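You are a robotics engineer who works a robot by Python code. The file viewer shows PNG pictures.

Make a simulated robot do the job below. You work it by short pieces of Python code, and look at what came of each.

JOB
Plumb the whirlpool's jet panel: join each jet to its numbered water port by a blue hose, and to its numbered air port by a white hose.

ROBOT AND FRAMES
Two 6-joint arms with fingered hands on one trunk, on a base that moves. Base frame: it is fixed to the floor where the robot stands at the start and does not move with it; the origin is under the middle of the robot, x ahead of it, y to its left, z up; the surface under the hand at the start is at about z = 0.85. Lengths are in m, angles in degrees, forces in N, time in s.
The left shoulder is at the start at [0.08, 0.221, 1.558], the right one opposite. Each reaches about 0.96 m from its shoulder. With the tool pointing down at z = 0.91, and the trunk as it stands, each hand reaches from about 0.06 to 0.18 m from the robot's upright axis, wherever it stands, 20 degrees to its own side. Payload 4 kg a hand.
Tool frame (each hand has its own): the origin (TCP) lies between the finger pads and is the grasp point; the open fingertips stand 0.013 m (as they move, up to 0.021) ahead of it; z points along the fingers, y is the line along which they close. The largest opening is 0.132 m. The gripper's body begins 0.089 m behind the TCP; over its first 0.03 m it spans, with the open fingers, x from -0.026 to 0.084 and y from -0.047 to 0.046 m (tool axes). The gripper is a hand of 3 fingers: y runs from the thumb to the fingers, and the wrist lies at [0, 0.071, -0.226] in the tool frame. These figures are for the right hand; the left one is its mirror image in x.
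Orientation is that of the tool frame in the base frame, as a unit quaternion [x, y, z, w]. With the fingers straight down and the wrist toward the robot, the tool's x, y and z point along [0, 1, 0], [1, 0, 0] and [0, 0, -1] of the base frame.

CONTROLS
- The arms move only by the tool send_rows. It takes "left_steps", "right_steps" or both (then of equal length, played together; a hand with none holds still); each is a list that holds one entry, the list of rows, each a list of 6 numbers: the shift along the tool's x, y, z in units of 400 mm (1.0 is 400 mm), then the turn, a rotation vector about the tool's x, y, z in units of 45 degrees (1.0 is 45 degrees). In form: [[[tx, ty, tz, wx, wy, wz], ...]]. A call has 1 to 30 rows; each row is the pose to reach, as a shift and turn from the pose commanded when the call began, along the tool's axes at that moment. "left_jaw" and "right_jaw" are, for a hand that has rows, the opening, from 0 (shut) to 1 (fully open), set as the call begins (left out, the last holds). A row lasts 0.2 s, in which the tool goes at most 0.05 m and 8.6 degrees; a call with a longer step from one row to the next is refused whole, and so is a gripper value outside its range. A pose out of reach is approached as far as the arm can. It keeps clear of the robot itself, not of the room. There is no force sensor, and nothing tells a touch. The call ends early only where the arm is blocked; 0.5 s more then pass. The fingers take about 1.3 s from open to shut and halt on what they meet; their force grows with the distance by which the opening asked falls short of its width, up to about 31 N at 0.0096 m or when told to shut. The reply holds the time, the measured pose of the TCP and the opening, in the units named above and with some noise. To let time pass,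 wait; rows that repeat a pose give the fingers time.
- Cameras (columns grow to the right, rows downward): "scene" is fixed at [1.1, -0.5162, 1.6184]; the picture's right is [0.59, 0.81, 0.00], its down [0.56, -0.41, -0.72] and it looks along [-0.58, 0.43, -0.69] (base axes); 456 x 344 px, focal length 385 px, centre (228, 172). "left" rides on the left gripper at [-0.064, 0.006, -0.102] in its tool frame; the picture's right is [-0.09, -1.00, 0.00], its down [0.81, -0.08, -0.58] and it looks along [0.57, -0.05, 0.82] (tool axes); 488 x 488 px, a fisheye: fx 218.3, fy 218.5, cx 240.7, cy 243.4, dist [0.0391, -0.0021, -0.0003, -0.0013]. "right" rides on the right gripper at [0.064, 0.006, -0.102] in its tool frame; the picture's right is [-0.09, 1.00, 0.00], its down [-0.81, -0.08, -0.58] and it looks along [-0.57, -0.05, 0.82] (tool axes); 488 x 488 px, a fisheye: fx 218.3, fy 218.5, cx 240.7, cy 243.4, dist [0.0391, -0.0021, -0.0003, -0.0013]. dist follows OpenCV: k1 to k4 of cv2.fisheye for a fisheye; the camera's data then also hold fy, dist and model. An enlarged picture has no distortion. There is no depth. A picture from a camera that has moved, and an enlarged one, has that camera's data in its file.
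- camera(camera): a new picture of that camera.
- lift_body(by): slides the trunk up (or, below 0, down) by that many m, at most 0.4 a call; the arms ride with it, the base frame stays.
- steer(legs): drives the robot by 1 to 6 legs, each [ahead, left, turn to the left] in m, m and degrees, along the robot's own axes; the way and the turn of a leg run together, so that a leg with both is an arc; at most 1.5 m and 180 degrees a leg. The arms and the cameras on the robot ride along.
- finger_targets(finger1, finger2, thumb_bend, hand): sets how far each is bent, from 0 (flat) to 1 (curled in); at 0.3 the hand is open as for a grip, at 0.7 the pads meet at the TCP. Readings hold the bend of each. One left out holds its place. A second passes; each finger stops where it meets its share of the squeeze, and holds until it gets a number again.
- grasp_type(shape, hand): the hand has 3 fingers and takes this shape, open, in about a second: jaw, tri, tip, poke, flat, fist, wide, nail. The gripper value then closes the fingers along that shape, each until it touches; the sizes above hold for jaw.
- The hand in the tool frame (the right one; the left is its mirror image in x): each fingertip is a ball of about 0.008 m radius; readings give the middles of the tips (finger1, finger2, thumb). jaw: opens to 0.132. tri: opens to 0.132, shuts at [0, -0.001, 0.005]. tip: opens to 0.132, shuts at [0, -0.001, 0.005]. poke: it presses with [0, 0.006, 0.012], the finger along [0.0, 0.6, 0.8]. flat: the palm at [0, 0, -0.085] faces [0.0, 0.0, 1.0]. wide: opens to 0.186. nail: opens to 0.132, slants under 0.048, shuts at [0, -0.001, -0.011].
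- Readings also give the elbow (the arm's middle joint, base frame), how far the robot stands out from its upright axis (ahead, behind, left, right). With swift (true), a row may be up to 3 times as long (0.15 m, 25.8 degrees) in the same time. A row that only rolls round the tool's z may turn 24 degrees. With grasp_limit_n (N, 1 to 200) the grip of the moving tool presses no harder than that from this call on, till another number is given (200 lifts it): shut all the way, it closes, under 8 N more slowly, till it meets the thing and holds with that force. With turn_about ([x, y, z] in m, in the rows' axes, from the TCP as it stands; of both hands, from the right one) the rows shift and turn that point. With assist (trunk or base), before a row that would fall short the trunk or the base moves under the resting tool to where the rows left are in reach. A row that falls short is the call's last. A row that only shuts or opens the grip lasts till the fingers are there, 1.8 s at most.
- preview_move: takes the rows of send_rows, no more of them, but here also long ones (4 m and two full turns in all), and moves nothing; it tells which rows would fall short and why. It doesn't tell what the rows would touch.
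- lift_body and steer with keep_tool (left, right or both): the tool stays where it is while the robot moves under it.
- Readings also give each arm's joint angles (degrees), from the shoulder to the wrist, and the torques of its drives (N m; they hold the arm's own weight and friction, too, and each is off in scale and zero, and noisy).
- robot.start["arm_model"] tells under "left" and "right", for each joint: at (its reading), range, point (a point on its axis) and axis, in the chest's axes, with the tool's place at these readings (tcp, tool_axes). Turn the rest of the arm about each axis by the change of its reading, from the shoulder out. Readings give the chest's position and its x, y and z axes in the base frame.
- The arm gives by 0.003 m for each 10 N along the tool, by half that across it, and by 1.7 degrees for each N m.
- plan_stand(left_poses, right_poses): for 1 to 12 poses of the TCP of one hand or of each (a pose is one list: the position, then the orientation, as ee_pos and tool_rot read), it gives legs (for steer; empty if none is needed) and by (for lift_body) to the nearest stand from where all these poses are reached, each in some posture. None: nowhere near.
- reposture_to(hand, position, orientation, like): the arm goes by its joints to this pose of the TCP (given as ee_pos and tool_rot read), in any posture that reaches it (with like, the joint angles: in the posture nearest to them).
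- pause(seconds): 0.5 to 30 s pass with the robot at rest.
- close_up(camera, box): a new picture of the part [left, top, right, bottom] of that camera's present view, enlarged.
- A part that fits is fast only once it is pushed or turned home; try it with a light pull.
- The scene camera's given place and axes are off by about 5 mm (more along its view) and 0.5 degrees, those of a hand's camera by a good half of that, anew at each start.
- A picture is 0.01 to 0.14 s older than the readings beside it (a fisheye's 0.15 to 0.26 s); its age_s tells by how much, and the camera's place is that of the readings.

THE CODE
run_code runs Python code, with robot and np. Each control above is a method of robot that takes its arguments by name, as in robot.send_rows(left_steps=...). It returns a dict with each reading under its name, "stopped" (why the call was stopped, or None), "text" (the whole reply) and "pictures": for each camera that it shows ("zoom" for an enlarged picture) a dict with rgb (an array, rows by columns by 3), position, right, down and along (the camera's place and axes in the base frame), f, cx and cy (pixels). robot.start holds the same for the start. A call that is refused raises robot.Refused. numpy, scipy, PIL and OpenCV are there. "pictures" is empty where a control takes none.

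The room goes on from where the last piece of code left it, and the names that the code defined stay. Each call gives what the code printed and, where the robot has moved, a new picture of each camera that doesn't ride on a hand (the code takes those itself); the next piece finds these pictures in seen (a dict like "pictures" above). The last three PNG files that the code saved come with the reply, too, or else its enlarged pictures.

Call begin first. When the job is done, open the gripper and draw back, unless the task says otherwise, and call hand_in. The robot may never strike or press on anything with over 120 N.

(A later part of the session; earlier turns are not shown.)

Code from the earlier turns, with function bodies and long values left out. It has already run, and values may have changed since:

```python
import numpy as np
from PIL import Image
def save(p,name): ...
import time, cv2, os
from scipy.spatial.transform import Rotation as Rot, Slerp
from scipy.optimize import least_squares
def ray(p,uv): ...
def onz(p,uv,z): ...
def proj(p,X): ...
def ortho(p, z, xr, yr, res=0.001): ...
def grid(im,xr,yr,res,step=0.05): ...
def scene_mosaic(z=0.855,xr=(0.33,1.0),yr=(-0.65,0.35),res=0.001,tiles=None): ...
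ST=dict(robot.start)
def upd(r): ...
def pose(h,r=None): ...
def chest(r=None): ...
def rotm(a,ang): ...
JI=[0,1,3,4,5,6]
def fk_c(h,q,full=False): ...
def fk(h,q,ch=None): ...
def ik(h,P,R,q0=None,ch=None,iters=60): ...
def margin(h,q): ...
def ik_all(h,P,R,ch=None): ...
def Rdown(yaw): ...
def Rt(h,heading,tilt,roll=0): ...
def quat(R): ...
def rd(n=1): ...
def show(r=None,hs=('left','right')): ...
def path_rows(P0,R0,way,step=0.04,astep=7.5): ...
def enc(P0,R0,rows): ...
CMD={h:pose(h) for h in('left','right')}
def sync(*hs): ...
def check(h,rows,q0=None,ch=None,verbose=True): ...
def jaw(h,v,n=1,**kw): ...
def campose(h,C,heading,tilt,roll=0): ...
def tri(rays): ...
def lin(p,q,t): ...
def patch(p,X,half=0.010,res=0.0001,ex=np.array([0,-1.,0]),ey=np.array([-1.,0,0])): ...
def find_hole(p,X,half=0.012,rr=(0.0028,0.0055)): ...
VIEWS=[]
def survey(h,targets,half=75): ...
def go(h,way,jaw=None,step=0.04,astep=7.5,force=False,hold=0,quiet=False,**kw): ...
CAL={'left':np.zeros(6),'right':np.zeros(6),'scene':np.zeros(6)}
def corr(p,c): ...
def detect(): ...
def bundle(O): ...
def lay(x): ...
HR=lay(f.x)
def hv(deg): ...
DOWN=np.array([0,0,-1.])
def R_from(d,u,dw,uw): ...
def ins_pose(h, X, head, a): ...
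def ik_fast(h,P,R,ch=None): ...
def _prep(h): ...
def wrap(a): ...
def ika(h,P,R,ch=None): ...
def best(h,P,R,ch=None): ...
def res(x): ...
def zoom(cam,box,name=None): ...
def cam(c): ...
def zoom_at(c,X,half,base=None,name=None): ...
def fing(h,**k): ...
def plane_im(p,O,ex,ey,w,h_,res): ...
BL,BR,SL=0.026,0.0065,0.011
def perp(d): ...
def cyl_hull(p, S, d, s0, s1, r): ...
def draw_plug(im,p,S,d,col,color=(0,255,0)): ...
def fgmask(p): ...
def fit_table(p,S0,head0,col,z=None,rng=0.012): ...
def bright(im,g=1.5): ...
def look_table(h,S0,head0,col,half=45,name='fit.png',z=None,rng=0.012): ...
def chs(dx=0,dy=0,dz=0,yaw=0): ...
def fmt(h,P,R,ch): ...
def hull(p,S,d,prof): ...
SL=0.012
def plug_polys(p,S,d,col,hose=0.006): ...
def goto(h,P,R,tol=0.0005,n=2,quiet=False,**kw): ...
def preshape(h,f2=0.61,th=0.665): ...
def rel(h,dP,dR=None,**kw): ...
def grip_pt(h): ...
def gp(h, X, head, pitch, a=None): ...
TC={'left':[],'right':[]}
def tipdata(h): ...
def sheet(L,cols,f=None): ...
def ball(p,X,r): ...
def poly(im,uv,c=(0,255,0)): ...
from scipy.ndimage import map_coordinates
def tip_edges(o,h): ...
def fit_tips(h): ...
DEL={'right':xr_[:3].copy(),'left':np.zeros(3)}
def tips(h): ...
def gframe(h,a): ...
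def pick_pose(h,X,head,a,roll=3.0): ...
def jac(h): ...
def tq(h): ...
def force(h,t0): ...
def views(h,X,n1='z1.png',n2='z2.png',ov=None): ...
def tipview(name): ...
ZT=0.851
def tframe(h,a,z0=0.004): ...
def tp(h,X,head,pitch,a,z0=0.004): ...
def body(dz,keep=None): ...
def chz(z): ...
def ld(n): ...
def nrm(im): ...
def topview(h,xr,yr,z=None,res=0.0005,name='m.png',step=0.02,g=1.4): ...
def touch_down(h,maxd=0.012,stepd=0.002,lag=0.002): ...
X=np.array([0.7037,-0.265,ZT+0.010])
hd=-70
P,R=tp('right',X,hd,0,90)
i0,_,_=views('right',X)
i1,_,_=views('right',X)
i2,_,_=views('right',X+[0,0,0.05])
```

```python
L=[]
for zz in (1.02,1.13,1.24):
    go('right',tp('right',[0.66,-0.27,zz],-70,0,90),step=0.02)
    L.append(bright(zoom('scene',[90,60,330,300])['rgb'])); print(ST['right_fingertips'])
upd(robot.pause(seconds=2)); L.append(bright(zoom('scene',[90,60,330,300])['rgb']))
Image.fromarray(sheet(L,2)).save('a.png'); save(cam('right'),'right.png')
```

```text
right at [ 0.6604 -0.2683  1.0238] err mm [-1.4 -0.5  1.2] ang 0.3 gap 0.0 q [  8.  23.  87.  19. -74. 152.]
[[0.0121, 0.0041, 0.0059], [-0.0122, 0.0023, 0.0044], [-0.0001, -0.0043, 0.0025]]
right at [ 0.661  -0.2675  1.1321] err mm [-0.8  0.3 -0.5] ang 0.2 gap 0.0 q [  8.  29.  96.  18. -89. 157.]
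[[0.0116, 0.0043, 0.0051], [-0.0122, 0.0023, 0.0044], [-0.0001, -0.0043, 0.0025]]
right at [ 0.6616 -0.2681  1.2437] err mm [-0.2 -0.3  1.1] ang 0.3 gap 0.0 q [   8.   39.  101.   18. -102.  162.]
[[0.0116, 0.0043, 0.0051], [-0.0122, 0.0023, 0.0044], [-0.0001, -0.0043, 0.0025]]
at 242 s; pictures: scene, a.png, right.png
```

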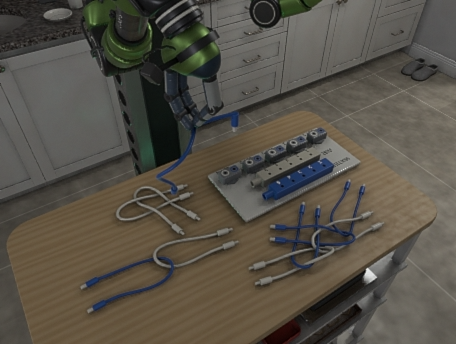

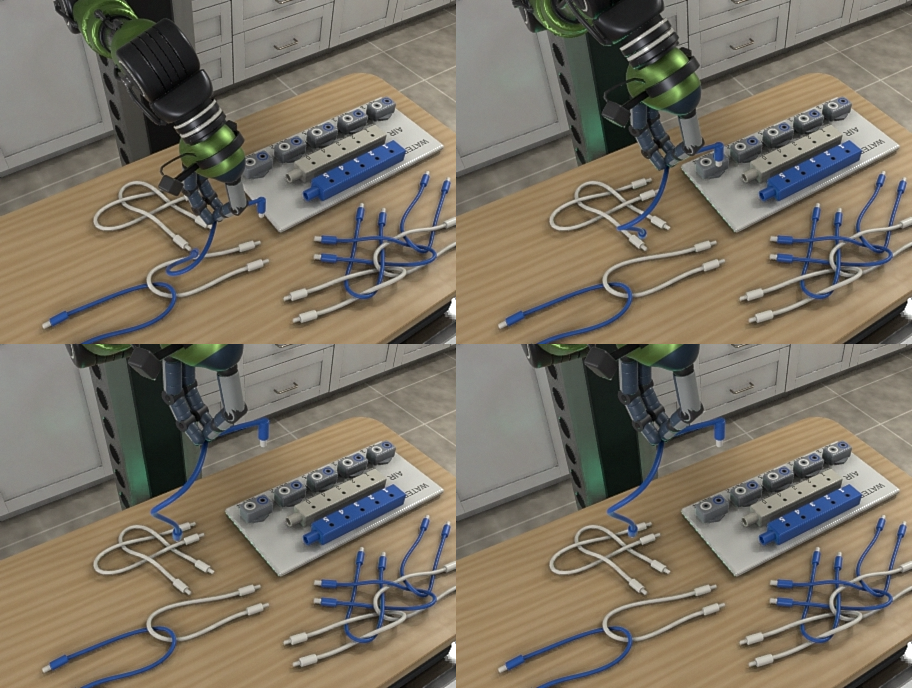

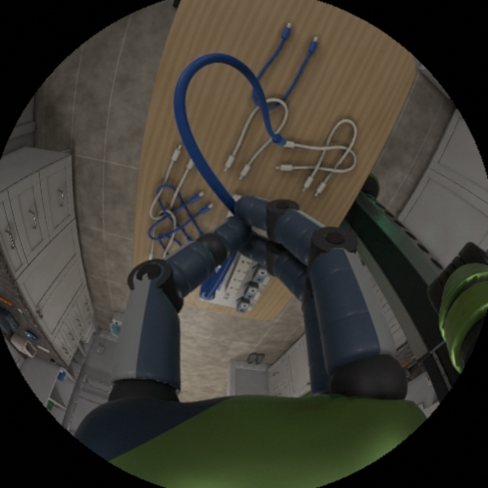

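```python
go('left',([0.62,0.30,1.10],Rt('left',-10,40)))
tipdata('left')
xl_=fit_tips('left')
L=[]
for o in TC['left']:
    im=bright(o['p']['rgb']); poly(im,ball(o['p'],o['P']+o['R']@(o['t']+xl_[:3]),xl_[2+o['i']])); L.append(im)
Image.fromarray(sheet(L[1::2]+L[0::2],5,0.5)).save('a.png')
```

```text
left at [0.6185 0.2987 1.0997] err mm [-1.5 -1.3 -0.3] ang 0.2 gap 0.1318 q [  23.   13.  106.   56. -103.   63.]
left delta,radii mm [-0.9676  1.1966  0.3954  7.9112  7.8112] sd [0.5198 0.318  0.7683 0.2257 0.1658] rms 4.370128770500308
at 251 s; pictures: scene, a.png
```

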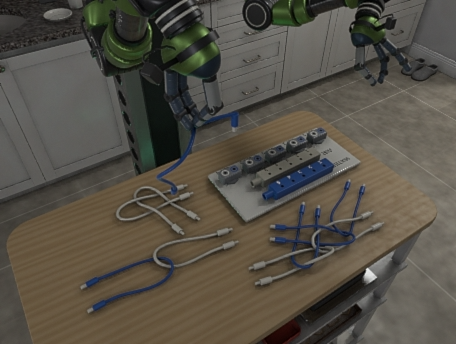

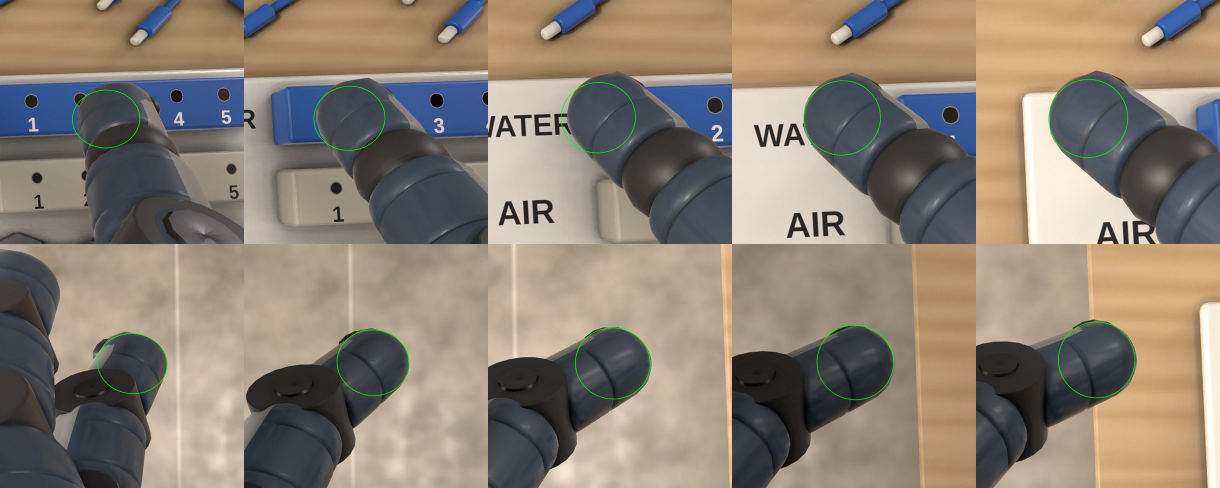

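```python
go('left',([0.60,0.50,1.10],Rt('left',15,40)))
TC['left']=[]; tipdata('left')
xl_=fit_tips('left'); DEL['left']=xl_[:3].copy()
upd(robot.grasp_type(shape='tri',hand='left'))
for dy,zc in ((0,1.5),(0,1.42),(-0.08,1.45)):
  ch=(np.array([0.004,dy,zc]),np.eye(3)); print(dy,zc)
  for a_ in (10,25):
    for k in ('W1','W5','J4a','J3w'):
        print(a_,k,' '.join('%d:'%hd+fmt('left',*tp('left',HR[k]+[0,0,0.018],hd,90,a_),ch) for hd in (40,60,87,120,150,180)))
```

```text
left at [0.5983 0.5008 1.101 ] err mm [-1.7  0.8  1. ] ang 0.4 gap 0.0929 q [ 41.  18.  99.  53. -97.  66.]
left delta,radii mm [-3.4431 -1.1757 -2.6345  8.2268  9.2111] sd [0.4326 0.3303 0.6194 0.1927 0.3019] rms 0.5891329666646676
0 1.5
10 W1 40:(64 37 -71 127)    60:(71 28 -61 148)    87:(77 7 -53 -176)    120:(78 -21 -58 -130)  150:(73 -37 -74 -97)   180:(62 -40 -92 -70)  
10 W5 40:(60 32 -61 140)    60:(66 19 -53 164)    87:(71 -5 -51 -156)   120:(68 -30 -63 -112)  150:(59 -40 -80 -82)   180:(43 -38 -95 -55)  
10 J4a 40:(81 23 -60 159)    60:(85 6 -55 -174)    87:(86 -17 -59 -137)  120:(81 -36 -76 -100)  150:(73 -40 -94 -73)   180:(61 -35 -110 -47) 
10 J3w 40:(88 39 -85 121)    60:(93 33 -74 138)    87:(99 17 -61 167)    120:(101 -11 -59 -147) 150:(99 -32 -73 -110)  180:(93 -40 -92 -83)  
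25 W1 40:(43 47 -75 125)    60:(59 43 -66 144)    87:(73 28 -53 175)    120:(82 -7 -48 -133)   150:(82 -35 -62 -90)   180:(74 -45 -84 -60)  
25 W5 40:(42 46 -65 135)    60:(58 37 -56 157)    87:(71 14 -46 -164)   120:(77 -23 -51 -110)  150:(72 -42 -71 -74)   180:(58 -45 -91 -46)  
25 J4a 40:(73 39 -64 154)    60:(82 26 -54 177)    87:(89 -1 -48 -141)   120:(89 -34 -63 -92)   150:(82 -45 -85 -63)   180:(69 -43 -105 -37) 
25 J3w 40:(74 45 -93 124)    60:(83 44 -81 139)    87:(93 35 -65 162)    120:(102 7 -50 -154)   150:(104 -26 -57 -105) 180:(100 -43 -80 -71) 
0 1.42
10 W1 40:(77 35 -82 135)    60:(83 26 -73 154)    87:(89 7 -66 -174)    120:(90 -19 -71 -135)  150:(85 -35 -85 -105)  180:(76 -42 -102 -79) 
10 W5 40:(74 29 -73 147)    60:(79 17 -66 169)    87:(83 -4 -64 -157)   120:(81 -28 -74 -119)  150:(73 -39 -90 -91)   180:(61 -40 -107 -65) 
10 J4a 40:(93 20 -72 164)    60:(96 5 -68 -173)    87:(97 -15 -71 -141)  120:(93 -35 -86 -107)  150:(85 -42 -104 -82)  180:(74 -39 -120 -56) 
10 J3w 40:(100 39 -95 129)   60:(105 32 -85 145)   87:(110 16 -74 171)   120:(113 -10 -72 -149) 150:(110 -31 -84 -117) 180:(105 -42 -102 -92)
25 W1 40:(61 45 -86 136)    60:(73 40 -76 154)    87:(86 24 -64 -178)   120:(95 -6 -61 -135)   150:(95 -32 -73 -98)   180:(87 -45 -94 -70)  
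25 W5 40:(61 42 -76 146)    60:(73 33 -67 166)    87:(84 12 -59 -160)   120:(89 -20 -63 -116)  150:(85 -40 -81 -83)   180:(73 -46 -101 -56) 
25 J4a 40:(86 36 -75 163)    60:(94 23 -66 -176)   87:(101 -1 -62 -141)  120:(101 -31 -74 -100) 150:(94 -45 -94 -72)   180:(82 -47 -115 -47) 
25 J3w 40:(87 47 -102 134)   60:(95 43 -91 148)    87:(105 33 -76 169)   120:(114 6 -63 -152)   150:(116 -23 -69 -112) 180:(112 -42 -90 -80) 
-0.08 1.45
10 W1 40:(71 38 -82 125)    60:(78 31 -73 144)    87:(85 13 -63 174)    120:(87 -13 -64 -144)  150:(84 -32 -77 -110)  180:(76 -41 -94 -83)  
10 W5 40:(74 33 -74 138)    60:(80 22 -66 159)    87:(84 1 -61 -167)    120:(84 -24 -68 -126)  150:(78 -38 -84 -96)   180:(67 -41 -102 -70) 
10 J4a 40:(96 26 -73 154)    60:(100 12 -66 176)   87:(102 -10 -66 -149) 120:(99 -32 -80 -112)  150:(92 -41 -98 -86)   180:(84 -40 -116 -61) 
10 J3w 40:(91 41 -97 118)    60:(96 36 -86 134)    87:(102 23 -72 159)   120:(107 -2 -65 -161)  150:(106 -25 -74 -125) 180:(101 -39 -91 -97) 
25 W1 40:(52 46 -87 126)    60:(65 43 -77 143)    87:(80 31 -64 170)    120:(90 1 -55 -146)    150:(92 -27 -64 -105)  180:(86 -43 -85 -74)  
25 W5 40:(59 44 -79 138)    60:(71 38 -69 157)    87:(83 20 -58 -172)   120:(90 -13 -57 -125)  150:(88 -37 -73 -88)   180:(78 -46 -94 -60)  
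25 J4a 40:(88 40 -78 154)    60:(96 30 -67 172)    87:(103 7 -58 -153)   120:(105 -26 -66 -106) 150:(101 -43 -87 -75)  180:(90 -47 -109 -51) 
25 J3w 40:(76 46 -103 123)   60:(84 45 -92 137)    87:(95 38 -77 158)    120:(106 16 -61 -167)  150:(110 -14 -60 -123) 180:(108 -38 -78 -87)
at 262 s; pictures: scene, 488_zoom.png, 492_zoom.png, 493_zoom.png
```

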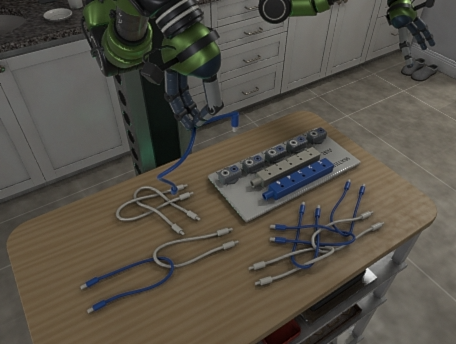

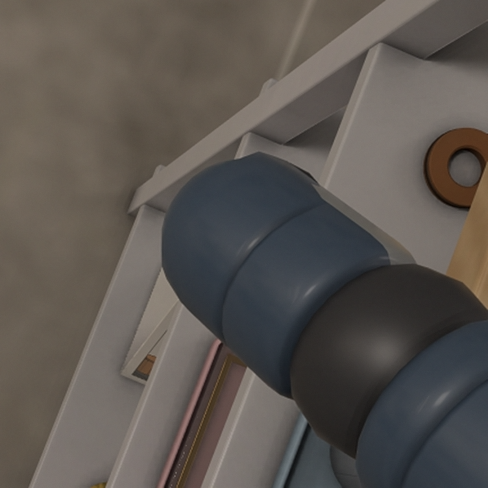

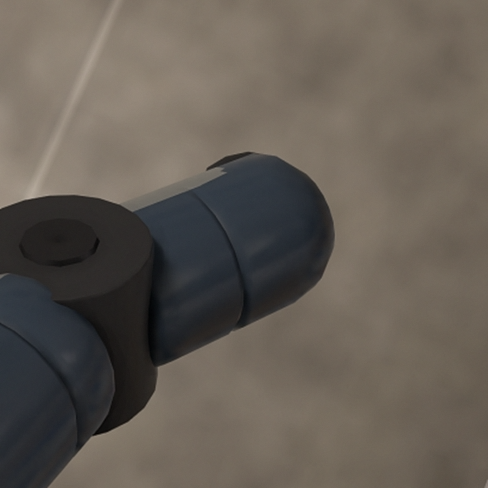

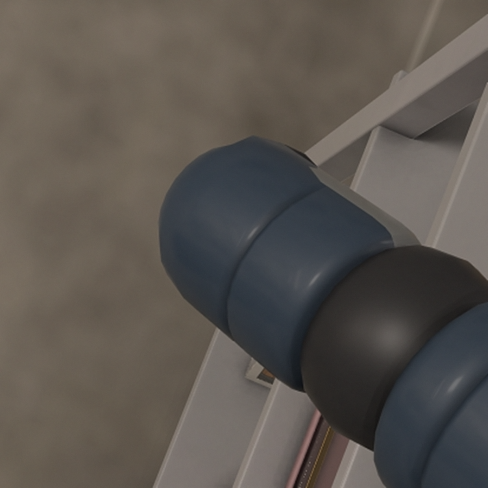

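```python
for v in VIEWS[::2]:
    P,R=v['pose']; p=v['p']
    print(v['h'],np.round(R.T@(p['position']-P)*1000,1),np.round(R.T@p['along'],4),np.round(R.T@p['right'],4))
for h in TC:
    for o in TC[h][::3]:
        P,R=o['P'],o['R']; p=o['p']; print('TC',h,np.round(R.T@(p['position']-P)*1000,1),np.round(R.T@p['along'],4),np.round(R.T@p['right'],4))
```

```text
left [ -64.     5.5 -101. ] [ 0.5737 -0.0517  0.8174] [-0.0923 -0.9957  0.0019]
left [ -64.5    7.7 -102.7] [ 0.573  -0.0527  0.8179] [-0.0939 -0.9956  0.0016]
left [ -65.3    6.7 -101. ] [ 0.5741 -0.0526  0.817 ] [-0.0922 -0.9957  0.0007]
left [ -64.5    6.  -101.4] [ 0.571  -0.0522  0.8193] [-0.0923 -0.9957  0.001 ]
left [ -63.4    7.  -101.4] [ 0.569  -0.0502  0.8208] [-0.091  -0.9958  0.0022]
left [ -64.9    7.  -101.5] [ 0.5708 -0.0525  0.8194] [-0.0922 -0.9957  0.0004]
left [ -63.9    7.7 -101.8] [ 0.5722 -0.0519  0.8184] [-0.0942 -0.9956  0.0026]
right [  64.4    5.3 -104.2] [-0.571  -0.0518  0.8193] [-0.0903  0.996   0.0001]
right [  63.5    6.5 -102.5] [-0.5729 -0.0551  0.8178] [-0.0943  0.9955  0.0011]
right [  63.7    5.3 -103. ] [-0.5743 -0.0512  0.817 ] [-0.0938  0.9955 -0.0035]
right [  63.9    7.5 -104. ] [-0.5718 -0.0549  0.8185] [-0.0933  0.9957  0.0016]
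right [  65.3    5.9 -102.9] [-0.572  -0.0541  0.8185] [-0.0937  0.9957  0.0003]
right [  63.3    5.1 -102.7] [-0.5738 -0.0511  0.8174] [-0.0934  0.9956 -0.0034]
right [  65.1    6.1 -103. ] [-0.5735 -0.0524  0.8175] [-0.0926  0.9957 -0.0012]
TC left [ -63.9    6.4 -101.6] [ 0.5769 -0.0542  0.815 ] [-0.0919 -0.9958 -0.0011]
TC left [ -63.9    6.4 -101.6] [ 0.5769 -0.0542  0.815 ] [-0.0919 -0.9958 -0.0011]
TC left [ -63.9    6.4 -101.6] [ 0.5769 -0.0542  0.815 ] [-0.0919 -0.9958 -0.0011]
TC left [ -63.9    6.4 -101.6] [ 0.5769 -0.0542  0.815 ] [-0.0919 -0.9958 -0.0011]
TC right [  65.8    7.1 -103.4] [-0.572  -0.0517  0.8186] [-0.0907  0.9959 -0.0005]
TC right [  65.9    7.1 -103.4] [-0.572  -0.0518  0.8186] [-0.0908  0.9959 -0.0005]
TC right [  65.9    7.1 -103.4] [-0.572  -0.0517  0.8186] [-0.0907  0.9959 -0.0005]
TC right [  65.9    7.1 -103.4] [-0.572  -0.0517  0.8186] [-0.0907  0.9959 -0.0005]
at 262 s; pictures: none, as the robot has not moved
```

```python
def camframe(p):
    A_=np.array([p['right'],p['down'],p['along']]).T; U,_,Vt=np.linalg.svd(A_); return np.array(p['position']),U@Vt
TCAM={}
for h in('left','right'):
    ts=[];Rs=[]
    for v in VIEWS[::2]:
        if v['h']!=h: continue
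        P,R=v['pose']; c,Cc=camframe(corr(v['p'],CAL[h])); ts.append(R.T@(c-P)); Rs.append(R.T@Cc)
    TCAM[h]=(np.mean(ts,0),Rot.from_matrix(Rs).mean().as_matrix())
def toolframe(h,p):
    c,Cc=camframe(p); t,Rc=TCAM[h]; R=Cc@Rc.T; return c-R@t,R
for h in TC:
    for o in TC[h]: o['P'],o['R']=toolframe(h,o['p'])
    DEL[h]=fit_tips(h)[:3]
hc=cam('right'); sc_=cam('scene')
print('far',tri([ray(hc,(283,143)),ray(sc_,(174,190))]))
print('G',pose('right')[0]); print(ray(sc_,(236,119)))
z=zoom('scene',[140,95,260,205],'z1.png')
```

```text
left delta,radii mm [-3.1879 -0.4082 -2.6026  8.1867  9.1637] sd [0.417  0.3155 0.5965 0.214  0.2534] rms 0.9622197352782496
right delta,radii mm [ 2.7487  1.1251 -2.1766  7.8238  9.2023] sd [0.4154 0.3027 0.5709 0.2892 0.1778] rms 0.410954325573489
far (array([ 0.6128, -0.3013,  1.056 ]), [1.8, 1.8])
G [ 0.6609 -0.2676  1.2442]
(array([ 1.1007, -0.5184,  1.617 ]), array([-0.6399,  0.4868, -0.5946]))
at 262 s; pictures: z1.png
```

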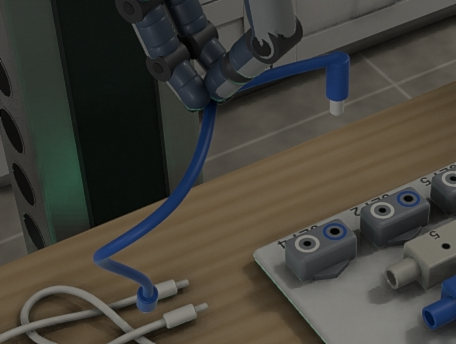

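```python
for h in DEL:
    v=np.array([0,0,0.004])-TCAM[h][0]; v/=np.linalg.norm(v); DEL[h]=DEL[h]-v*(v@DEL[h])
print(DEL)
def repost(h,P,R,pref=1):
    s_=ika(h,P,R); q=s_[pref]; print('like',np.round(q),margin(h,q))
    r=upd(robot.reposture_to(hand=h,position=list(map(float,P)),orientation=quat(R),like=q.tolist())); sync(h)
    print(r['stopped'],ST[h+'_joint angles']); return r
P,R=tp('left',[0.56,0.22,1.12],120,90,20)
repost('left',P,R)
upd(robot.grasp_type(shape='tri',hand='left'))
P,R=tp('left',[0.58,-0.10,1.06],100,70,-20); print(best('left',P,R))
P,R=tp('left',[0.58,-0.10,1.10],100,90,30); print(best('left',P,R))
go('left',(P,R)); rd()
X=np.array([0.6128,-0.3013,1.056])
save(cam('left'),'left.png')
PV=[zoom_at('left',X,41),zoom_at('right',X,41),zoom_at('scene',X,38)]
def side(L,hh=488): return np.hstack([im if im.shape[0]==hh else np.vstack([im,np.zeros((hh-im.shape[0],)+im.shape[1:],np.uint8)]) for im in L])
Image.fromarray(side([bright(p['rgb']) for p in PV])).save('a.png')
```

```text
{'right': array([0.001 , 0.001 , 0.0007]), 'left': array([-0.0012, -0.0006,  0.0007])}
like [   5.   10.    0.  122.   -2.  -88. -148.] 23.899859431798745
None [4.7, 9.1, 0.0, 122.8, -2.1, -87.7, -148.2]
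[array([-46.4507,  54.5848,   0.    ,  28.1153, 126.132 ,  88.8621,  45.6317]), array([ -46.4507,   54.5848,    0.    ,   28.1153,  -53.868 ,  -88.8621, -134.3683])]
[array([ -28.2724,   18.0866,    0.    ,  102.5531,   -5.8471,  -72.55  , -131.3188])]
left at [ 0.5791 -0.0992  1.1021] err mm [-0.1 -0.4 -2.6] ang 0.3 gap 0.1306 q [ -28.   18.  104.   -6.  -73. -131.]
at 270 s; pictures: scene, left.png, a.png
```

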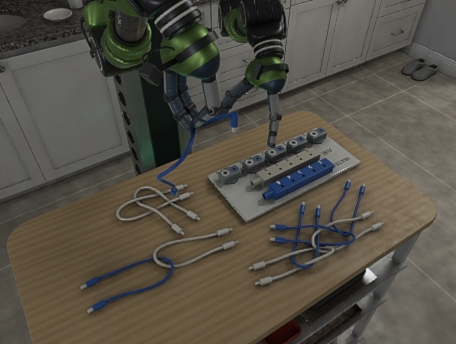

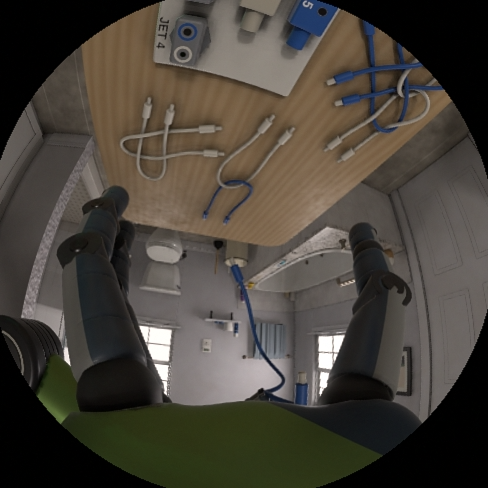

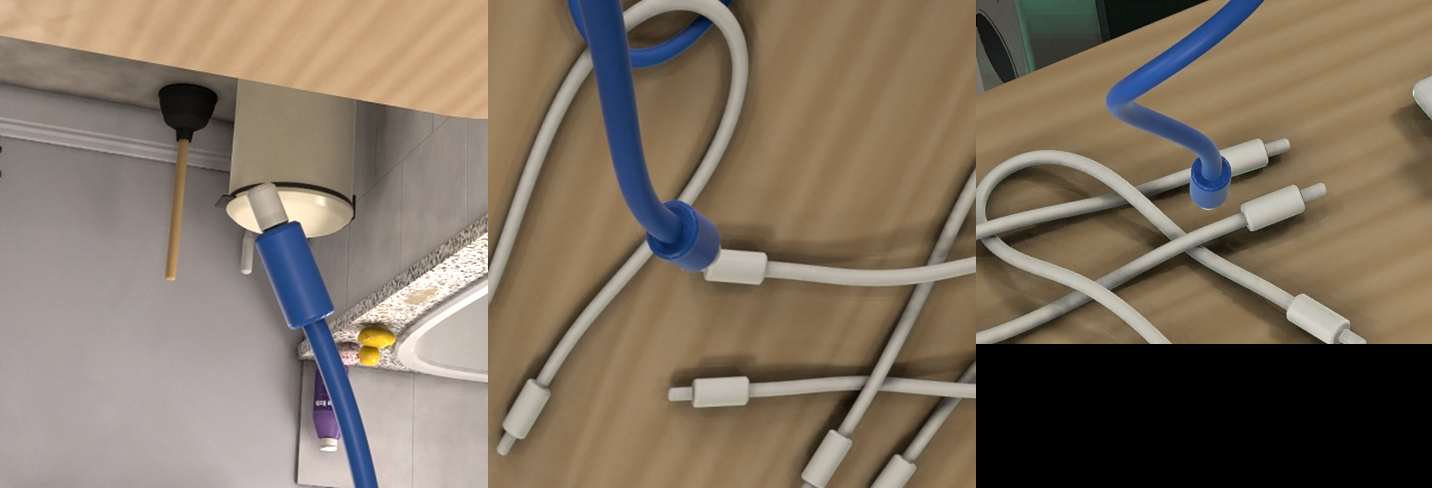

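```python
def dirv(d0,x):
    e,f=perp(d0); d=d0+x[0]*e+x[1]*f; return d/np.linalg.norm(d)
def fit_kp(kps,S0,d0):
    # kps: (picture, s along the plug from the shoulder, pixel)
    def res(x):
        d=dirv(d0,x[3:]); return np.concatenate([proj(p,x[:3]+s*d)-uv for p,s,uv in kps]+[x[3:]*3])
    f=least_squares(res,np.r_[S0,0,0],x_scale=[1e-3]*3+[0.05]*2)
    return f.x[:3],dirv(d0,f.x[3:]),f.fun
def sil_pts(p,S,d,col,body=(-0.024,-0.002),tip=True):
    # 3D silhouette points and their outward directions
    sr=0.004 if col=='b' else 0.003
    v=S-p['position']; v/=np.linalg.norm(v); n=np.cross(d,v); n/=np.linalg.norm(n); w=np.cross(n,d)
    ca=abs(v@d); sa=np.sqrt(1-ca*ca); hid=(BR*1.0-0)*ca/max(sa,0.1) if v@d>0 else 0
    out=[]
    for sg in(1,-1):
        for s in np.linspace(body[0],body[1],10): out.append((s,BR,sg*n,sg*n))
        s0=max(0.0015,np.sqrt(BR**2-sr**2)*ca/max(sa,0.1)+0.0005 if v@d>0 else 0)
        if s0<0.0095:
            for s in np.linspace(s0,0.0102,8): out.append((s,sr,sg*n,sg*n))
    ww=w*(-1 if v@d>0 else 1)*np.sign(w@v)   # side of the ring that stands out ahead in the picture
    if tip:
        for t in np.radians([-40,-20,0,20,40]):
            rdir=ww*np.cos(t)+n*np.sin(t)
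            out.append((SL-0.0002,sr-0.001,rdir,d) if ca<0.7 else (SL-0.0012,sr,rdir,d))
    return out
def refine(PV,S,d,col,search=(8,5,3),body=(-0.024,-0.002),prior=(0.003,0.1),masks=None,off=None):
    S0,d0=S.copy(),d.copy()
    Fs=[cv2.GaussianBlur(np.log(p['rgb'].astype(np.float32)+12),(0,0),1.0) for p in PV]
    x=np.zeros(5+2*len(PV)); sig=off if off is not None else [1e-5]*len(PV)
    def shift(i,x): p=PV[i]; return x[5+2*i]*np.array(p['right'])+x[6+2*i]*np.array(p['down'])
    for sr_ in search:
        E=[]
        for i,(p,F) in enumerate(zip(PV,Fs)):
            pxmm=p['f']*0.001/np.linalg.norm(S-p['position']); k=max(2.0,sr_*pxmm/5)
            for s,r,rdir,nd in sil_pts(p,S,d,col,body):
                X=S+s*d+r*rdir+shift(i,x); uv=proj(p,X); nn=proj(p,X+1e-4*nd)-uv; nn/=np.linalg.norm(nn)
                if not(3<uv[0]<F.shape[1]-4 and 3<uv[1]<F.shape[0]-4): continue
                if masks is not None and masks[i] is not None and masks[i][int(uv[1]),int(uv[0])]: continue
                t=np.arange(-k-1,k+1.01,0.25); pts=uv+t[:,None]*nn
                v=np.stack([map_coordinates(F[...,c],[pts[:,1],pts[:,0]],order=1,mode='nearest') for c in range(3)],1)
                g=np.gradient(v,0.25,axis=0); g=np.sqrt((g.mean(1))**2+4*g.var(1)); gw=g*np.exp(-0.5*(t/(1.2*k))**2); j=gw.argmax()
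                if 0<j<len(t)-1 and g[j]>0.012: E.append((i,s,r*rdir,pts[j],nn,pxmm,min(1,g[j]/0.05)))
        def res(x):
            dd=dirv(d0,x[3:5]); SS=S0+x[:3]
            o=[w*((proj(PV[i],SS+s*dd+rv+shift(i,x))-uv)@nn)/max(0.6,0.15*pm) for i,s,rv,uv,nn,pm,w in E]
            return np.r_[o,x[:3]/prior[0],x[3:5]/prior[1],x[5:]/np.repeat(sig,2)]
        f=least_squares(res,x,x_scale=[1e-3]*3+[0.05]*2+[1e-3]*(2*len(PV)),loss='soft_l1'); x=f.x
        S=S0+x[:3]; d=dirv(d0,x[3:5])
    return S,d,[shift(i,x) for i in range(len(PV))],float(np.median(np.abs(f.fun[:len(E)])))
def overlay(PV,S,d,col,sh=None,name='a.png',extra=None):
    L=[]
    for i,p in enumerate(PV):
        im=p['rgb']; im=bright(im,float(np.clip(190/np.percentile(im.max(2),90),1,2.2)))
        draw_plug(im,p,S+(sh[i] if sh else 0),d,col)
        if extra: extra(im,p,i)
        L.append(im)
    Image.fromarray(side(L)).save(name)
S,d,e=fit_kp([(PV[0],SL,(262,188)),(PV[0],-BL,(309,320)),(PV[1],-BL,(187,231)),(PV[1],SL,(224,267)),(PV[2],-BL,(235,174)),(PV[2],0,(232,196))],X,DOWN)
print(S,d,np.round(e))
S,d,sh,e=refine(PV,S,d,'b',search=(14,8,4),off=[1e-5,0.002,0.002]); print(S,d,sh,e); overlay(PV,S,d,'b',sh)
def spheres(h,P,R,q=None,gap=0.02):
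    c=1 if h=='right' else -1; out=[]
    def seg(a,b,r,n):
        for t in np.linspace(0,1,n): out.append((np.array(a)*(1-t)+np.array(b)*t,r))
    yt=gap/2+0.008; yk=0.04+0.42*yt
    for x,sg in((0.012,1),(-0.012,1),(0,-1)):
        seg([x,sg*yt,0.004],[x,sg*yk,-0.04],0.012,5); seg([x,sg*yk,-0.04],[x,sg*0.028,-0.088],0.012,4)
    seg([0,-0.012,-0.118],[0,0.012,-0.118],0.037,2); seg([0,0.008,-0.145],[0,0.071,-0.226],0.045,4); seg([0,0.071,-0.226],[0,0.071,-0.226],0.066,1)
    seg([0.03*c,0.006,-0.13],[0.068*c,0.006,-0.106],0.022,3)
    C_=[P+R@a for a,r in out]; r_=[r for a,r in out]
    if q is not None:
        _,_,pts,_=fk_c(h,q,True); cc,CC=chest(); el=cc+CC@pts[2]; w=P+R@[0,0.071,-0.226]
        for t in np.linspace(0.15,1,6): C_.append(w+(el-w)*t); r_.append(0.06)
    return np.array(C_),np.array(r_)
def clear2(a,b):
    return (np.linalg.norm(a[0][:,None]-b[0][None],axis=2)-a[1][:,None]-b[1][None]).min()
def now_sph(h): return spheres(h,*pose(h),ST[h+'_joint angles'],ST[h+'_finger_gap'])
print('clearance now',clear2(now_sph('left'),now_sph('right')))
```

```text
[ 0.6185 -0.3044  1.0527] [-0.4692  0.2059 -0.8587] [-10.  -1.  -6.   2. -10.   4. -12.  -2.  -7.   3.  -2.  -2.  -2.   0.]
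[ 0.6217 -0.3102  1.0495] [-0.4802  0.1479 -0.8646] [array([ 0.,  0., -0.]), array([-0.0031,  0.0026,  0.0024]), array([-0.0022,  0.0065,  0.0057])] 0.7258318646494476
clearance now 0.15379876599247683
at 270 s; pictures: a.png
```

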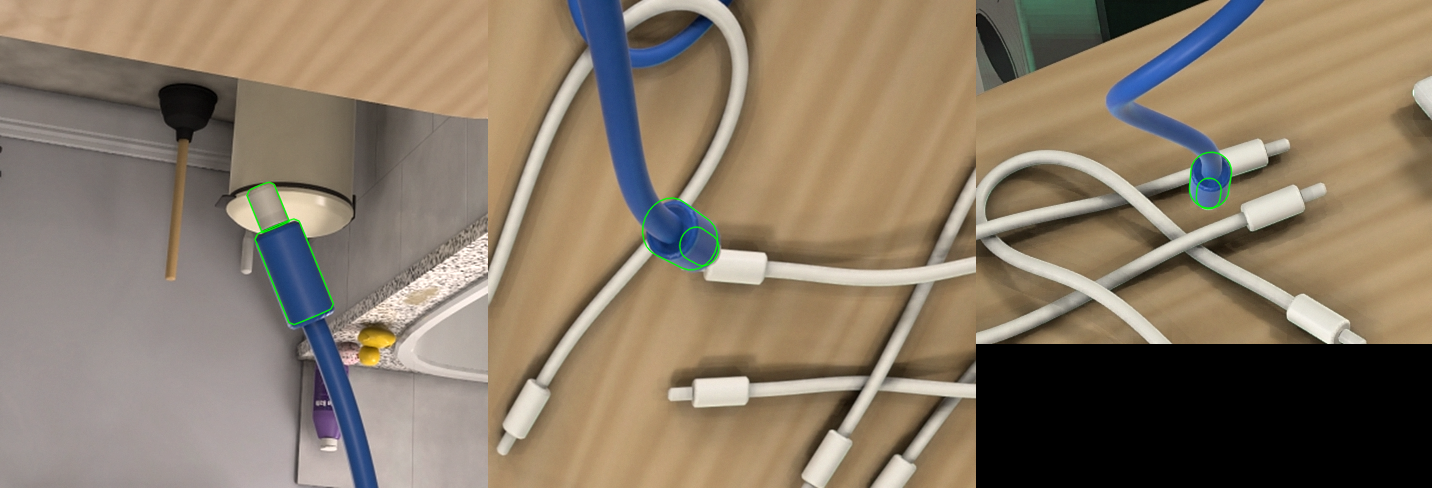

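```python
from scipy.ndimage import distance_transform_edt as edt
def colmask(p,col):
    f=cv2.GaussianBlur(p['rgb'].astype(np.float32),(0,0),0.6)
    if col=='b': return ((f[...,2]-f[...,0])/(f[...,2]+f[...,0]+10)>0.30)
    w=(f[...,0]-f[...,2])/(f.sum(2)+12); return (w<0.085)&(w>-0.02)&(f.max(2)>np.percentile(f.max(2),50))
hc=cam('right'); sz=zoom('scene',[140,95,260,205])
def curve2(pa,pts_a,pb,poly_b):
    pb_=np.array(poly_b,float); dense=np.vstack([np.linspace(pb_[i],pb_[i+1],20) for i in range(len(pb_)-1)])
    rb=[ray(pb,u) for u in dense]; out=[]; j0=0
    for u in pts_a:
        ra=ray(pa,u); c=[(tri([ra,r])[1][0],j) for j,r in enumerate(rb) if j>=j0]; e,j=min(c); j0=j
        out.append(tri([ra,rb[j]])[0])
    return np.array(out)
HOSE=curve2(hc,[(215,180),(188,135),(181,95),(200,62),(235,62),(258,95),(270,130)],sz,[(210,110),(200,160),(165,210),(120,242),(99,258),(112,272),(140,285),(147,295)])
print(HOSE)
Pg,Rg=pose('right')
o,dd=ray(sz,(338,62)); ts=np.linspace(0.5,0.9,400); c=o+ts[:,None]*dd; j=np.argmin(np.abs(np.linalg.norm(c-Pg,axis=1)-0.072)+(c[:,0]>Pg[0])*0.01); NP=c[j]; print('near plug top',NP)
S=np.array([0.620,-0.306,1.051]); d=np.array([-0.48,0.17,-0.86]); d/=np.linalg.norm(d)
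def rv_pose(h,Xp,d,lean,a):
    # lean: world direction (across the plug) toward which the hand leans = its camera side
    P0,n,dt,ut=tframe(h,a); P0=P0+[0,0.0035,0]; R=R_from(dt,ut,d,-np.asarray(lean,float)); return np.asarray(Xp)-R@P0,R
def qmain(h,P,R,ch=None):
    s_=ika(h,P,R,ch); return s_[1] if s_ else None
res_=[]
for psi in (-20,0,20,40,60,80):
  Rz=rotm([0,0,1],np.radians(psi))
  for Xp in ([0.60,-0.15,0.98],[0.66,-0.10,0.98],[0.55,-0.2,0.96]):
    Xp=np.array(Xp); T_=lambda Y:(np.asarray(Y)-(S-0.018*d))@Rz.T+Xp
    qg=qmain('right',T_(Pg),Rz@Rg)
    if qg is None or margin('right',qg)<3: continue
    sg=spheres('right',T_(Pg),Rz@Rg,qg,0.0); ob=(T_(np.vstack([HOSE[:5],NP,NP-[0,0,0.03]])),np.full(7,0.007))
    for ph in range(60,230,15):
        P,R=rv_pose('left',Xp,Rz@d,hv(ph),30); q=qmain('left',P,R)
        if q is None or margin('left',q)<5 or q[6]>0: continue
        sl=spheres('left',P,R,q,0.03)
        res_.append((round(min(clear2(sl,sg),clear2(sl,ob)),3),psi,Xp.tolist(),ph,round(clear2(sl,sg),3),round(margin('right',qg)),np.round(q[JI]).tolist()))
for r in sorted(res_,reverse=True)[:12]: print(r)
```

```text
[[ 0.6827 -0.2894  1.2167]
 [ 0.7031 -0.314   1.2209]
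 [ 0.7119 -0.3349  1.2191]
 [ 0.708  -0.3567  1.2081]
 [ 0.6915 -0.3609  1.1908]
 [ 0.6684 -0.3481  1.1645]
 [ 0.6431 -0.3203  1.1079]]
near plug top [ 0.6791 -0.1996  1.2347]
(np.float64(0.02), 60, [0.66, -0.1, 0.98], 90, np.float64(0.02), 11, [-14.0, 40.0, 41.0, 37.0, -52.0, -154.0])
(np.float64(0.02), 60, [0.6, -0.15, 0.98], 90, np.float64(0.02), 4, [-21.0, 29.0, 59.0, 30.0, -54.0, -142.0])
(np.float64(0.011), 40, [0.55, -0.2, 0.96], 75, np.float64(0.011), 9, [-26.0, 36.0, 45.0, 36.0, -56.0, -156.0])
(np.float64(0.006), 40, [0.6, -0.15, 0.98], 75, np.float64(0.011), 13, [-20.0, 42.0, 38.0, 39.0, -58.0, -163.0])
(np.float64(-0.005), 60, [0.66, -0.1, 0.98], 105, np.float64(-0.005), 11, [-16.0, 35.0, 53.0, 20.0, -56.0, -131.0])
(np.float64(-0.005), 60, [0.6, -0.15, 0.98], 105, np.float64(-0.005), 4, [-23.0, 27.0, 66.0, 15.0, -59.0, -121.0])
(np.float64(-0.012), 40, [0.66, -0.1, 0.98], 90, np.float64(-0.012), 21, [-16.0, 49.0, 27.0, 30.0, -54.0, -154.0])
(np.float64(-0.012), 40, [0.6, -0.15, 0.98], 90, np.float64(-0.012), 13, [-22.0, 36.0, 51.0, 24.0, -61.0, -141.0])
(np.float64(-0.012), 40, [0.55, -0.2, 0.96], 90, np.float64(-0.012), 9, [-29.0, 31.0, 56.0, 21.0, -59.0, -134.0])
(np.float64(-0.02), 20, [0.6, -0.15, 0.98], 75, np.float64(-0.02), 15, [-22.0, 51.0, 24.0, 31.0, -59.0, -163.0])
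(np.float64(-0.02), 20, [0.55, -0.2, 0.96], 75, np.float64(-0.02), 17, [-28.0, 43.0, 36.0, 28.0, -59.0, -155.0])
(np.float64(-0.027), 60, [0.66, -0.1, 0.98], 120, np.float64(-0.027), 11, [-19.0, 33.0, 58.0, 7.0, -62.0, -112.0])
at 270 s; pictures: 512_zoom.png
```

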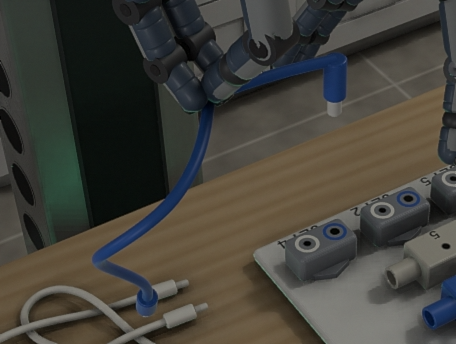

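```python
def go2(h,way,minclear=0.02,**kw):
    # go, after checking clearance from the other arm
    if isinstance(way,tuple): way=[way]
    o='left' if h=='right' else 'right'; so=now_sph(o); q=np.array(ST[h+'_joint angles']); m=9
    for P,R in path_rows(*CMD[h],way,0.04,10):
        q,e=ik(h,P,R,q); m=min(m,clear2(spheres(h,P,R,q,ST[h+'_finger_gap']),so))
    if m<minclear: raise RuntimeError('clearance %.3f'%m)
    return go(h,way,**kw)
go2('left',tp('left',[0.60,0.10,1.05],100,90,35))
go2('right',([0.62,-0.27,1.20],Rt('right',15,45)),astep=5,step=0.02); upd(robot.pause(seconds=2))
a=cam('left'); b=cam('right'); sz=zoom('scene',[120,80,300,240])
Image.fromarray(side([a['rgb'],b['rgb'],bright(sz['rgb'])])).save('a.png')
```

```text
left at [0.601  0.1038 1.0556] err mm [1.9 2.2 1.1] ang 0.2 gap 0.1306 q [  -0.    9.  105.   20.  -67. -156.]
right at [ 0.6198 -0.2698  1.1995] err mm [-0.2  0.2 -0.5] ang 0.3 gap 0.0 q [  22.   18.  114.   63. -109.   71.]
at 279 s; pictures: scene, a.png
```

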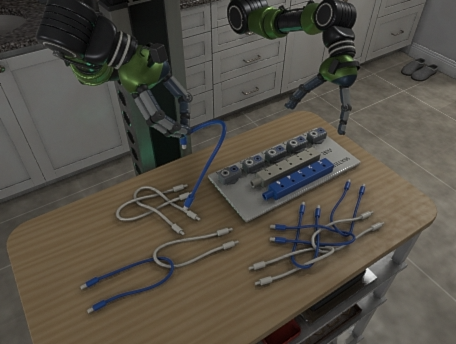

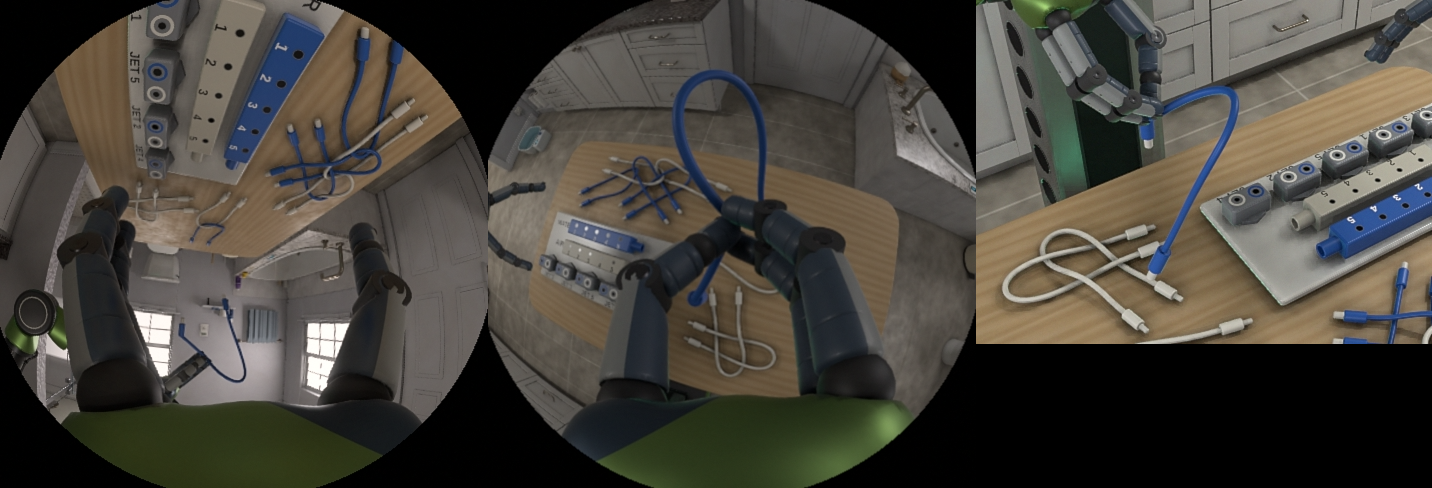

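```python
X,e=tri([ray(a,(225,306)),ray(sz,(182,265))]); print(X,e)
HOSE=curve2(sz,[(215,96),(250,91),(258,115),(240,155),(218,195),(197,235)],a,[(208,358),(222,375),(238,381),(244,370),(240,350),(232,330),(228,315)]); print(HOSE)
NP,e=tri([ray(a,(183,336)),ray(sz,(170,125))]); print(NP,e)
PV=[zoom_at('left',X,41),zoom_at('scene',X,38)]
Image.fromarray(side([bright(p['rgb']) for p in PV])).save('a.png')
Pg,Rg=pose('right')
d=X-HOSE[-2]; d/=np.linalg.norm(d); print(d)
def search_ho(Xp0,d,obs,psis,Xps,a_=30,phs=range(60,230,15)):
    Pg,Rg=pose('right'); res_=[]
    for psi in psis:
      Rz=rotm([0,0,1],np.radians(psi))
      for Xp in Xps:
        Xp=np.array(Xp); T_=lambda Y:(np.asarray(Y)-Xp0)@Rz.T+Xp
        qg=qmain('right',T_(Pg),Rz@Rg)
        if qg is None or margin('right',qg)<3: continue
        sg=spheres('right',T_(Pg),Rz@Rg,qg,0.0); ob=(T_(obs),np.full(len(obs),0.007))
        for ph in phs:
            P,R=rv_pose('left',Xp,Rz@d,hv(ph),a_); q=qmain('left',P,R)
            if q is None or margin('left',q)<5 or q[6]>0: continue
            sl=spheres('left',P,R,q,0.03)
            res_.append((round(float(min(clear2(sl,sg),clear2(sl,ob)+0.02)),3),psi,Xp.tolist(),ph,round(float(clear2(sl,sg)),3),round(margin('right',qg)),np.round(q[JI]).tolist()))
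    for r in sorted(res_,reverse=True)[:10]: print(r)
search_ho(X-0.01*d,d,np.vstack([HOSE[:4],NP]),(-40,-20,0,20),([0.60,-0.15,0.98],[0.60,-0.05,0.99],[0.55,-0.2,0.96]))
```

```text
[ 0.6688 -0.3004  1.0714] [2.9, 2.9]
[[ 0.6598 -0.2497  1.2237]
 [ 0.6631 -0.2193  1.2182]
 [ 0.6957 -0.2345  1.222 ]
 [ 0.7064 -0.2591  1.202 ]
 [ 0.6977 -0.2753  1.1621]
 [ 0.6742 -0.2842  1.101 ]]
[ 0.577  -0.2495  1.1438] [2.6, 2.6]
[-0.2938 -0.2546 -0.9213]
(0.034, 20, [0.6, -0.05, 0.99], 90, 0.046, 16, [-11.0, 18.0, 78.0, 35.0, -55.0, -155.0])
(0.034, 20, [0.6, -0.15, 0.98], 90, 0.046, 6, [-22.0, 23.0, 68.0, 29.0, -46.0, -146.0])
(0.031, 0, [0.6, -0.15, 0.98], 75, 0.043, 25, [-20.0, 32.0, 54.0, 41.0, -53.0, -167.0])
(0.031, 0, [0.55, -0.2, 0.96], 75, 0.043, 21, [-27.0, 28.0, 58.0, 38.0, -49.0, -160.0])
(0.025, 20, [0.6, -0.05, 0.99], 105, 0.038, 16, [-14.0, 14.0, 84.0, 18.0, -56.0, -132.0])
(0.025, 20, [0.6, -0.15, 0.98], 105, 0.038, 6, [-25.0, 20.0, 75.0, 9.0, -49.0, -120.0])
(0.019, 0, [0.6, -0.05, 0.99], 90, 0.035, 25, [-12.0, 22.0, 74.0, 29.0, -62.0, -151.0])
(0.019, 0, [0.6, -0.15, 0.98], 90, 0.035, 25, [-22.0, 27.0, 64.0, 24.0, -53.0, -143.0])
(0.019, 0, [0.55, -0.2, 0.96], 90, 0.035, 21, [-30.0, 23.0, 67.0, 19.0, -50.0, -135.0])
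(0.014, -20, [0.6, -0.15, 0.98], 75, 0.033, 23, [-21.0, 37.0, 49.0, 34.0, -58.0, -163.0])
at 279 s; pictures: a.png
```

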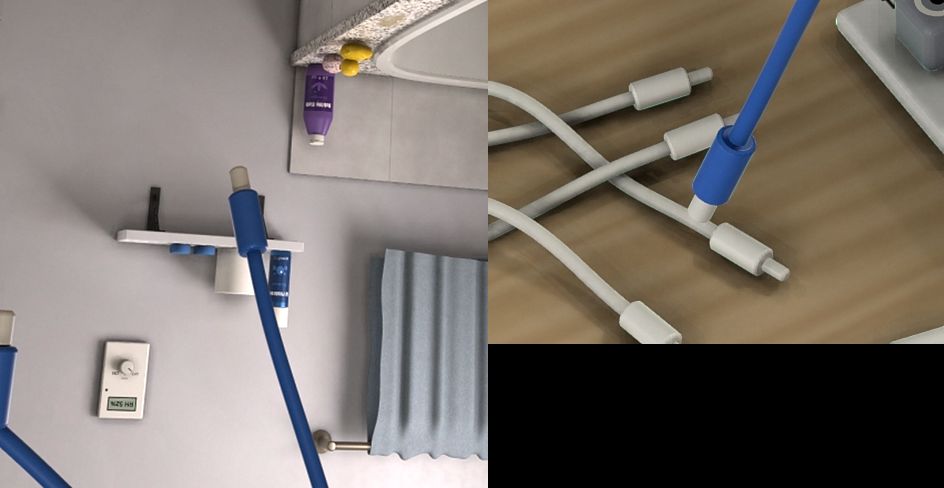

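```python
def carry(h,X0,X1,psi=0,**kw):
    Pg,Rg=CMD[h]; Rz=rotm([0,0,1],np.radians(psi))
    return go2(h,(Rz@(Pg-X0)+np.asarray(X1),Rz@Rg),**kw)
go2('left',tp('left',[0.60,0.12,1.02],95,90,35),jaw=0.30)
Xp=np.array([0.61,-0.13,0.985])
carry('right',X,Xp,10,step=0.02,astep=5); d=rotm([0,0,1],np.radians(10))@d
AR=25; SG=0.018
P,R=rv_pose('left',Xp-0.005*d,d,hv(90),AR); print(qmain('left',P,R))
lean=-(R@tframe('left',AR)[3])
go2('left',(P+0.05*lean,R)); upd(robot.pause(seconds=2))
PV=[zoom_at('left',Xp,45),zoom_at('scene',Xp,38),zoom_at('right',Xp,41)]
overlay(PV,Xp+0.013*d,d,'b'); save(cam('left'),'left.png')
```

```text
left at [0.5992 0.1222 1.0256] err mm [-0.   0.6  1.1] ang 0.2 gap 0.0907 q [   3.    9.   99.   28.  -65. -167.]
right at [ 0.5544 -0.1082  1.1137] err mm [-2.3  0.4  0.1] ang 0.3 gap 0.0 q [  3.   1. 120.  56. -98.  65.]
[ -20.7825   26.9328    0.       67.0884   22.7312  -54.7811 -144.9296]
left at [ 0.6102 -0.0765  0.9777] err mm [-1.   2.  -0.7] ang 0.1 gap 0.0405 q [ -16.   22.   72.   26.  -57. -150.]
at 286 s; pictures: scene, a.png, left.png
```

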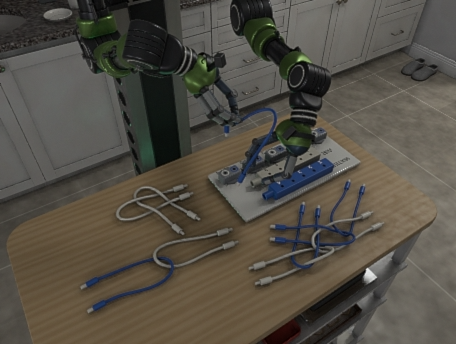

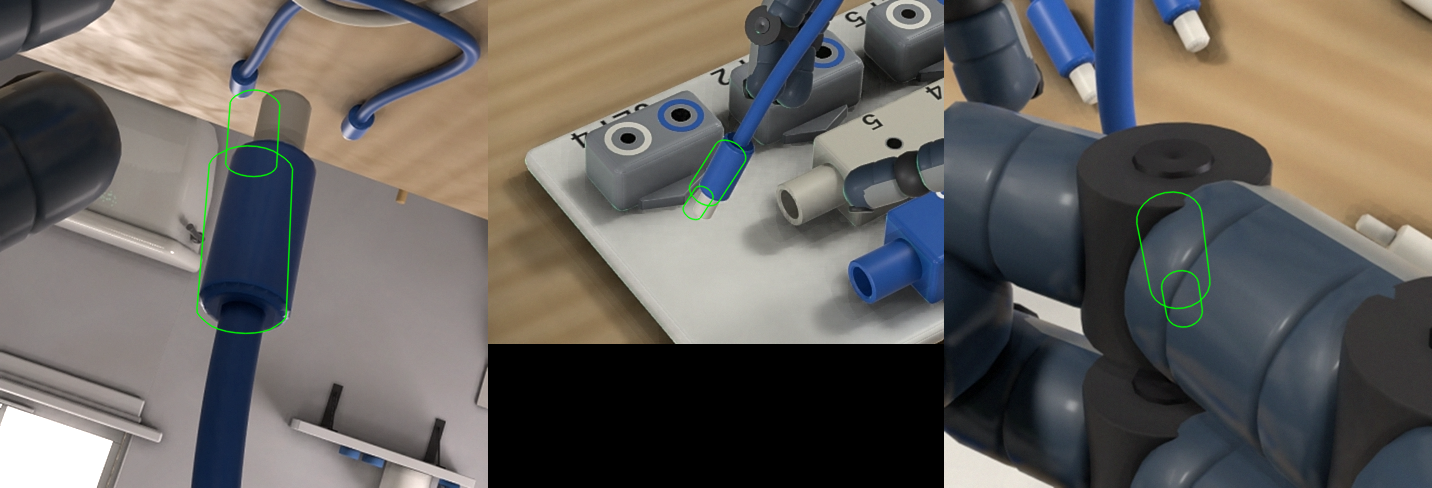

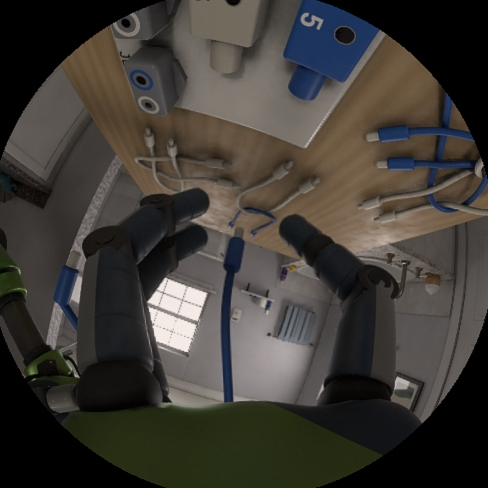

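```python
PV=PV[:2]
S,d,e=fit_kp([(PV[0],SL,(286,105)),(PV[0],-BL,(246,300)),(PV[1],-BL,(250,150)),(PV[1],SL,(215,208))],Xp,d); print(S,d,np.round(e))
S,d,sh,e=refine(PV,S,d,'b',search=(10,6,3),off=[1e-5,0.002]); print(S,d,sh,e); overlay(PV,S,d,'b',sh,'b.png')
def to_tool(h,p,S,d):
    P,R=toolframe(h,p); return R.T@(S-P),R.T@d
def grasp_move(h,p,S,d,lean,a):
    # relative move from the pose of picture p, applied to the commanded pose
    Pc,Rc=toolframe(h,p); P,R=rv_pose(h,S-SG*d,d,lean,a)
    P0,R0=CMD[h]; D=R0@Rc.T
    return P0+D@(P-Pc),D@R
P,R=grasp_move('left',PV[0],S,d,hv(90),AR)
lean=-(R@tframe('left',AR)[3])
go2('left',[(P+0.035*lean,R),(P,R)],jaw=0.20,step=0.012,minclear=0.01); rd()
PV=[zoom_at('left',S,55),zoom_at('scene',S,38)]
print('in tool',to_tool('left',PV[0],S-SG*d,d),ST['left_fingertips'])
overlay(PV,S,d,'b')
```

```text
[ 0.6099 -0.1309  0.9721] [-0.1188 -0.438  -0.8911] [-2. -2. -1.  3.  6. -3. -2. 11.  0.  0.]
[ 0.6102 -0.1313  0.9718] [-0.1092 -0.3982 -0.9108] [array([ 0., -0.,  0.]), array([-0.0017,  0.001 ,  0.0021])] 0.1795196365732406
left at [ 0.6138 -0.1229  0.9917] err mm [-0.4  1.5  0.1] ang 0.1 gap 0.0262 q [ -20.   20.   74.   28.  -46. -150.]
in tool (array([-0.0009,  0.0027,  0.004 ]), array([-0.4218,  0.0009,  0.9067])) [[-0.0115, 0.0221, 0.0051], [0.0117, 0.022, 0.0047], [-0.0004, -0.0221, 0.0042]]
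at 289 s; pictures: scene, b.png, a.png
```

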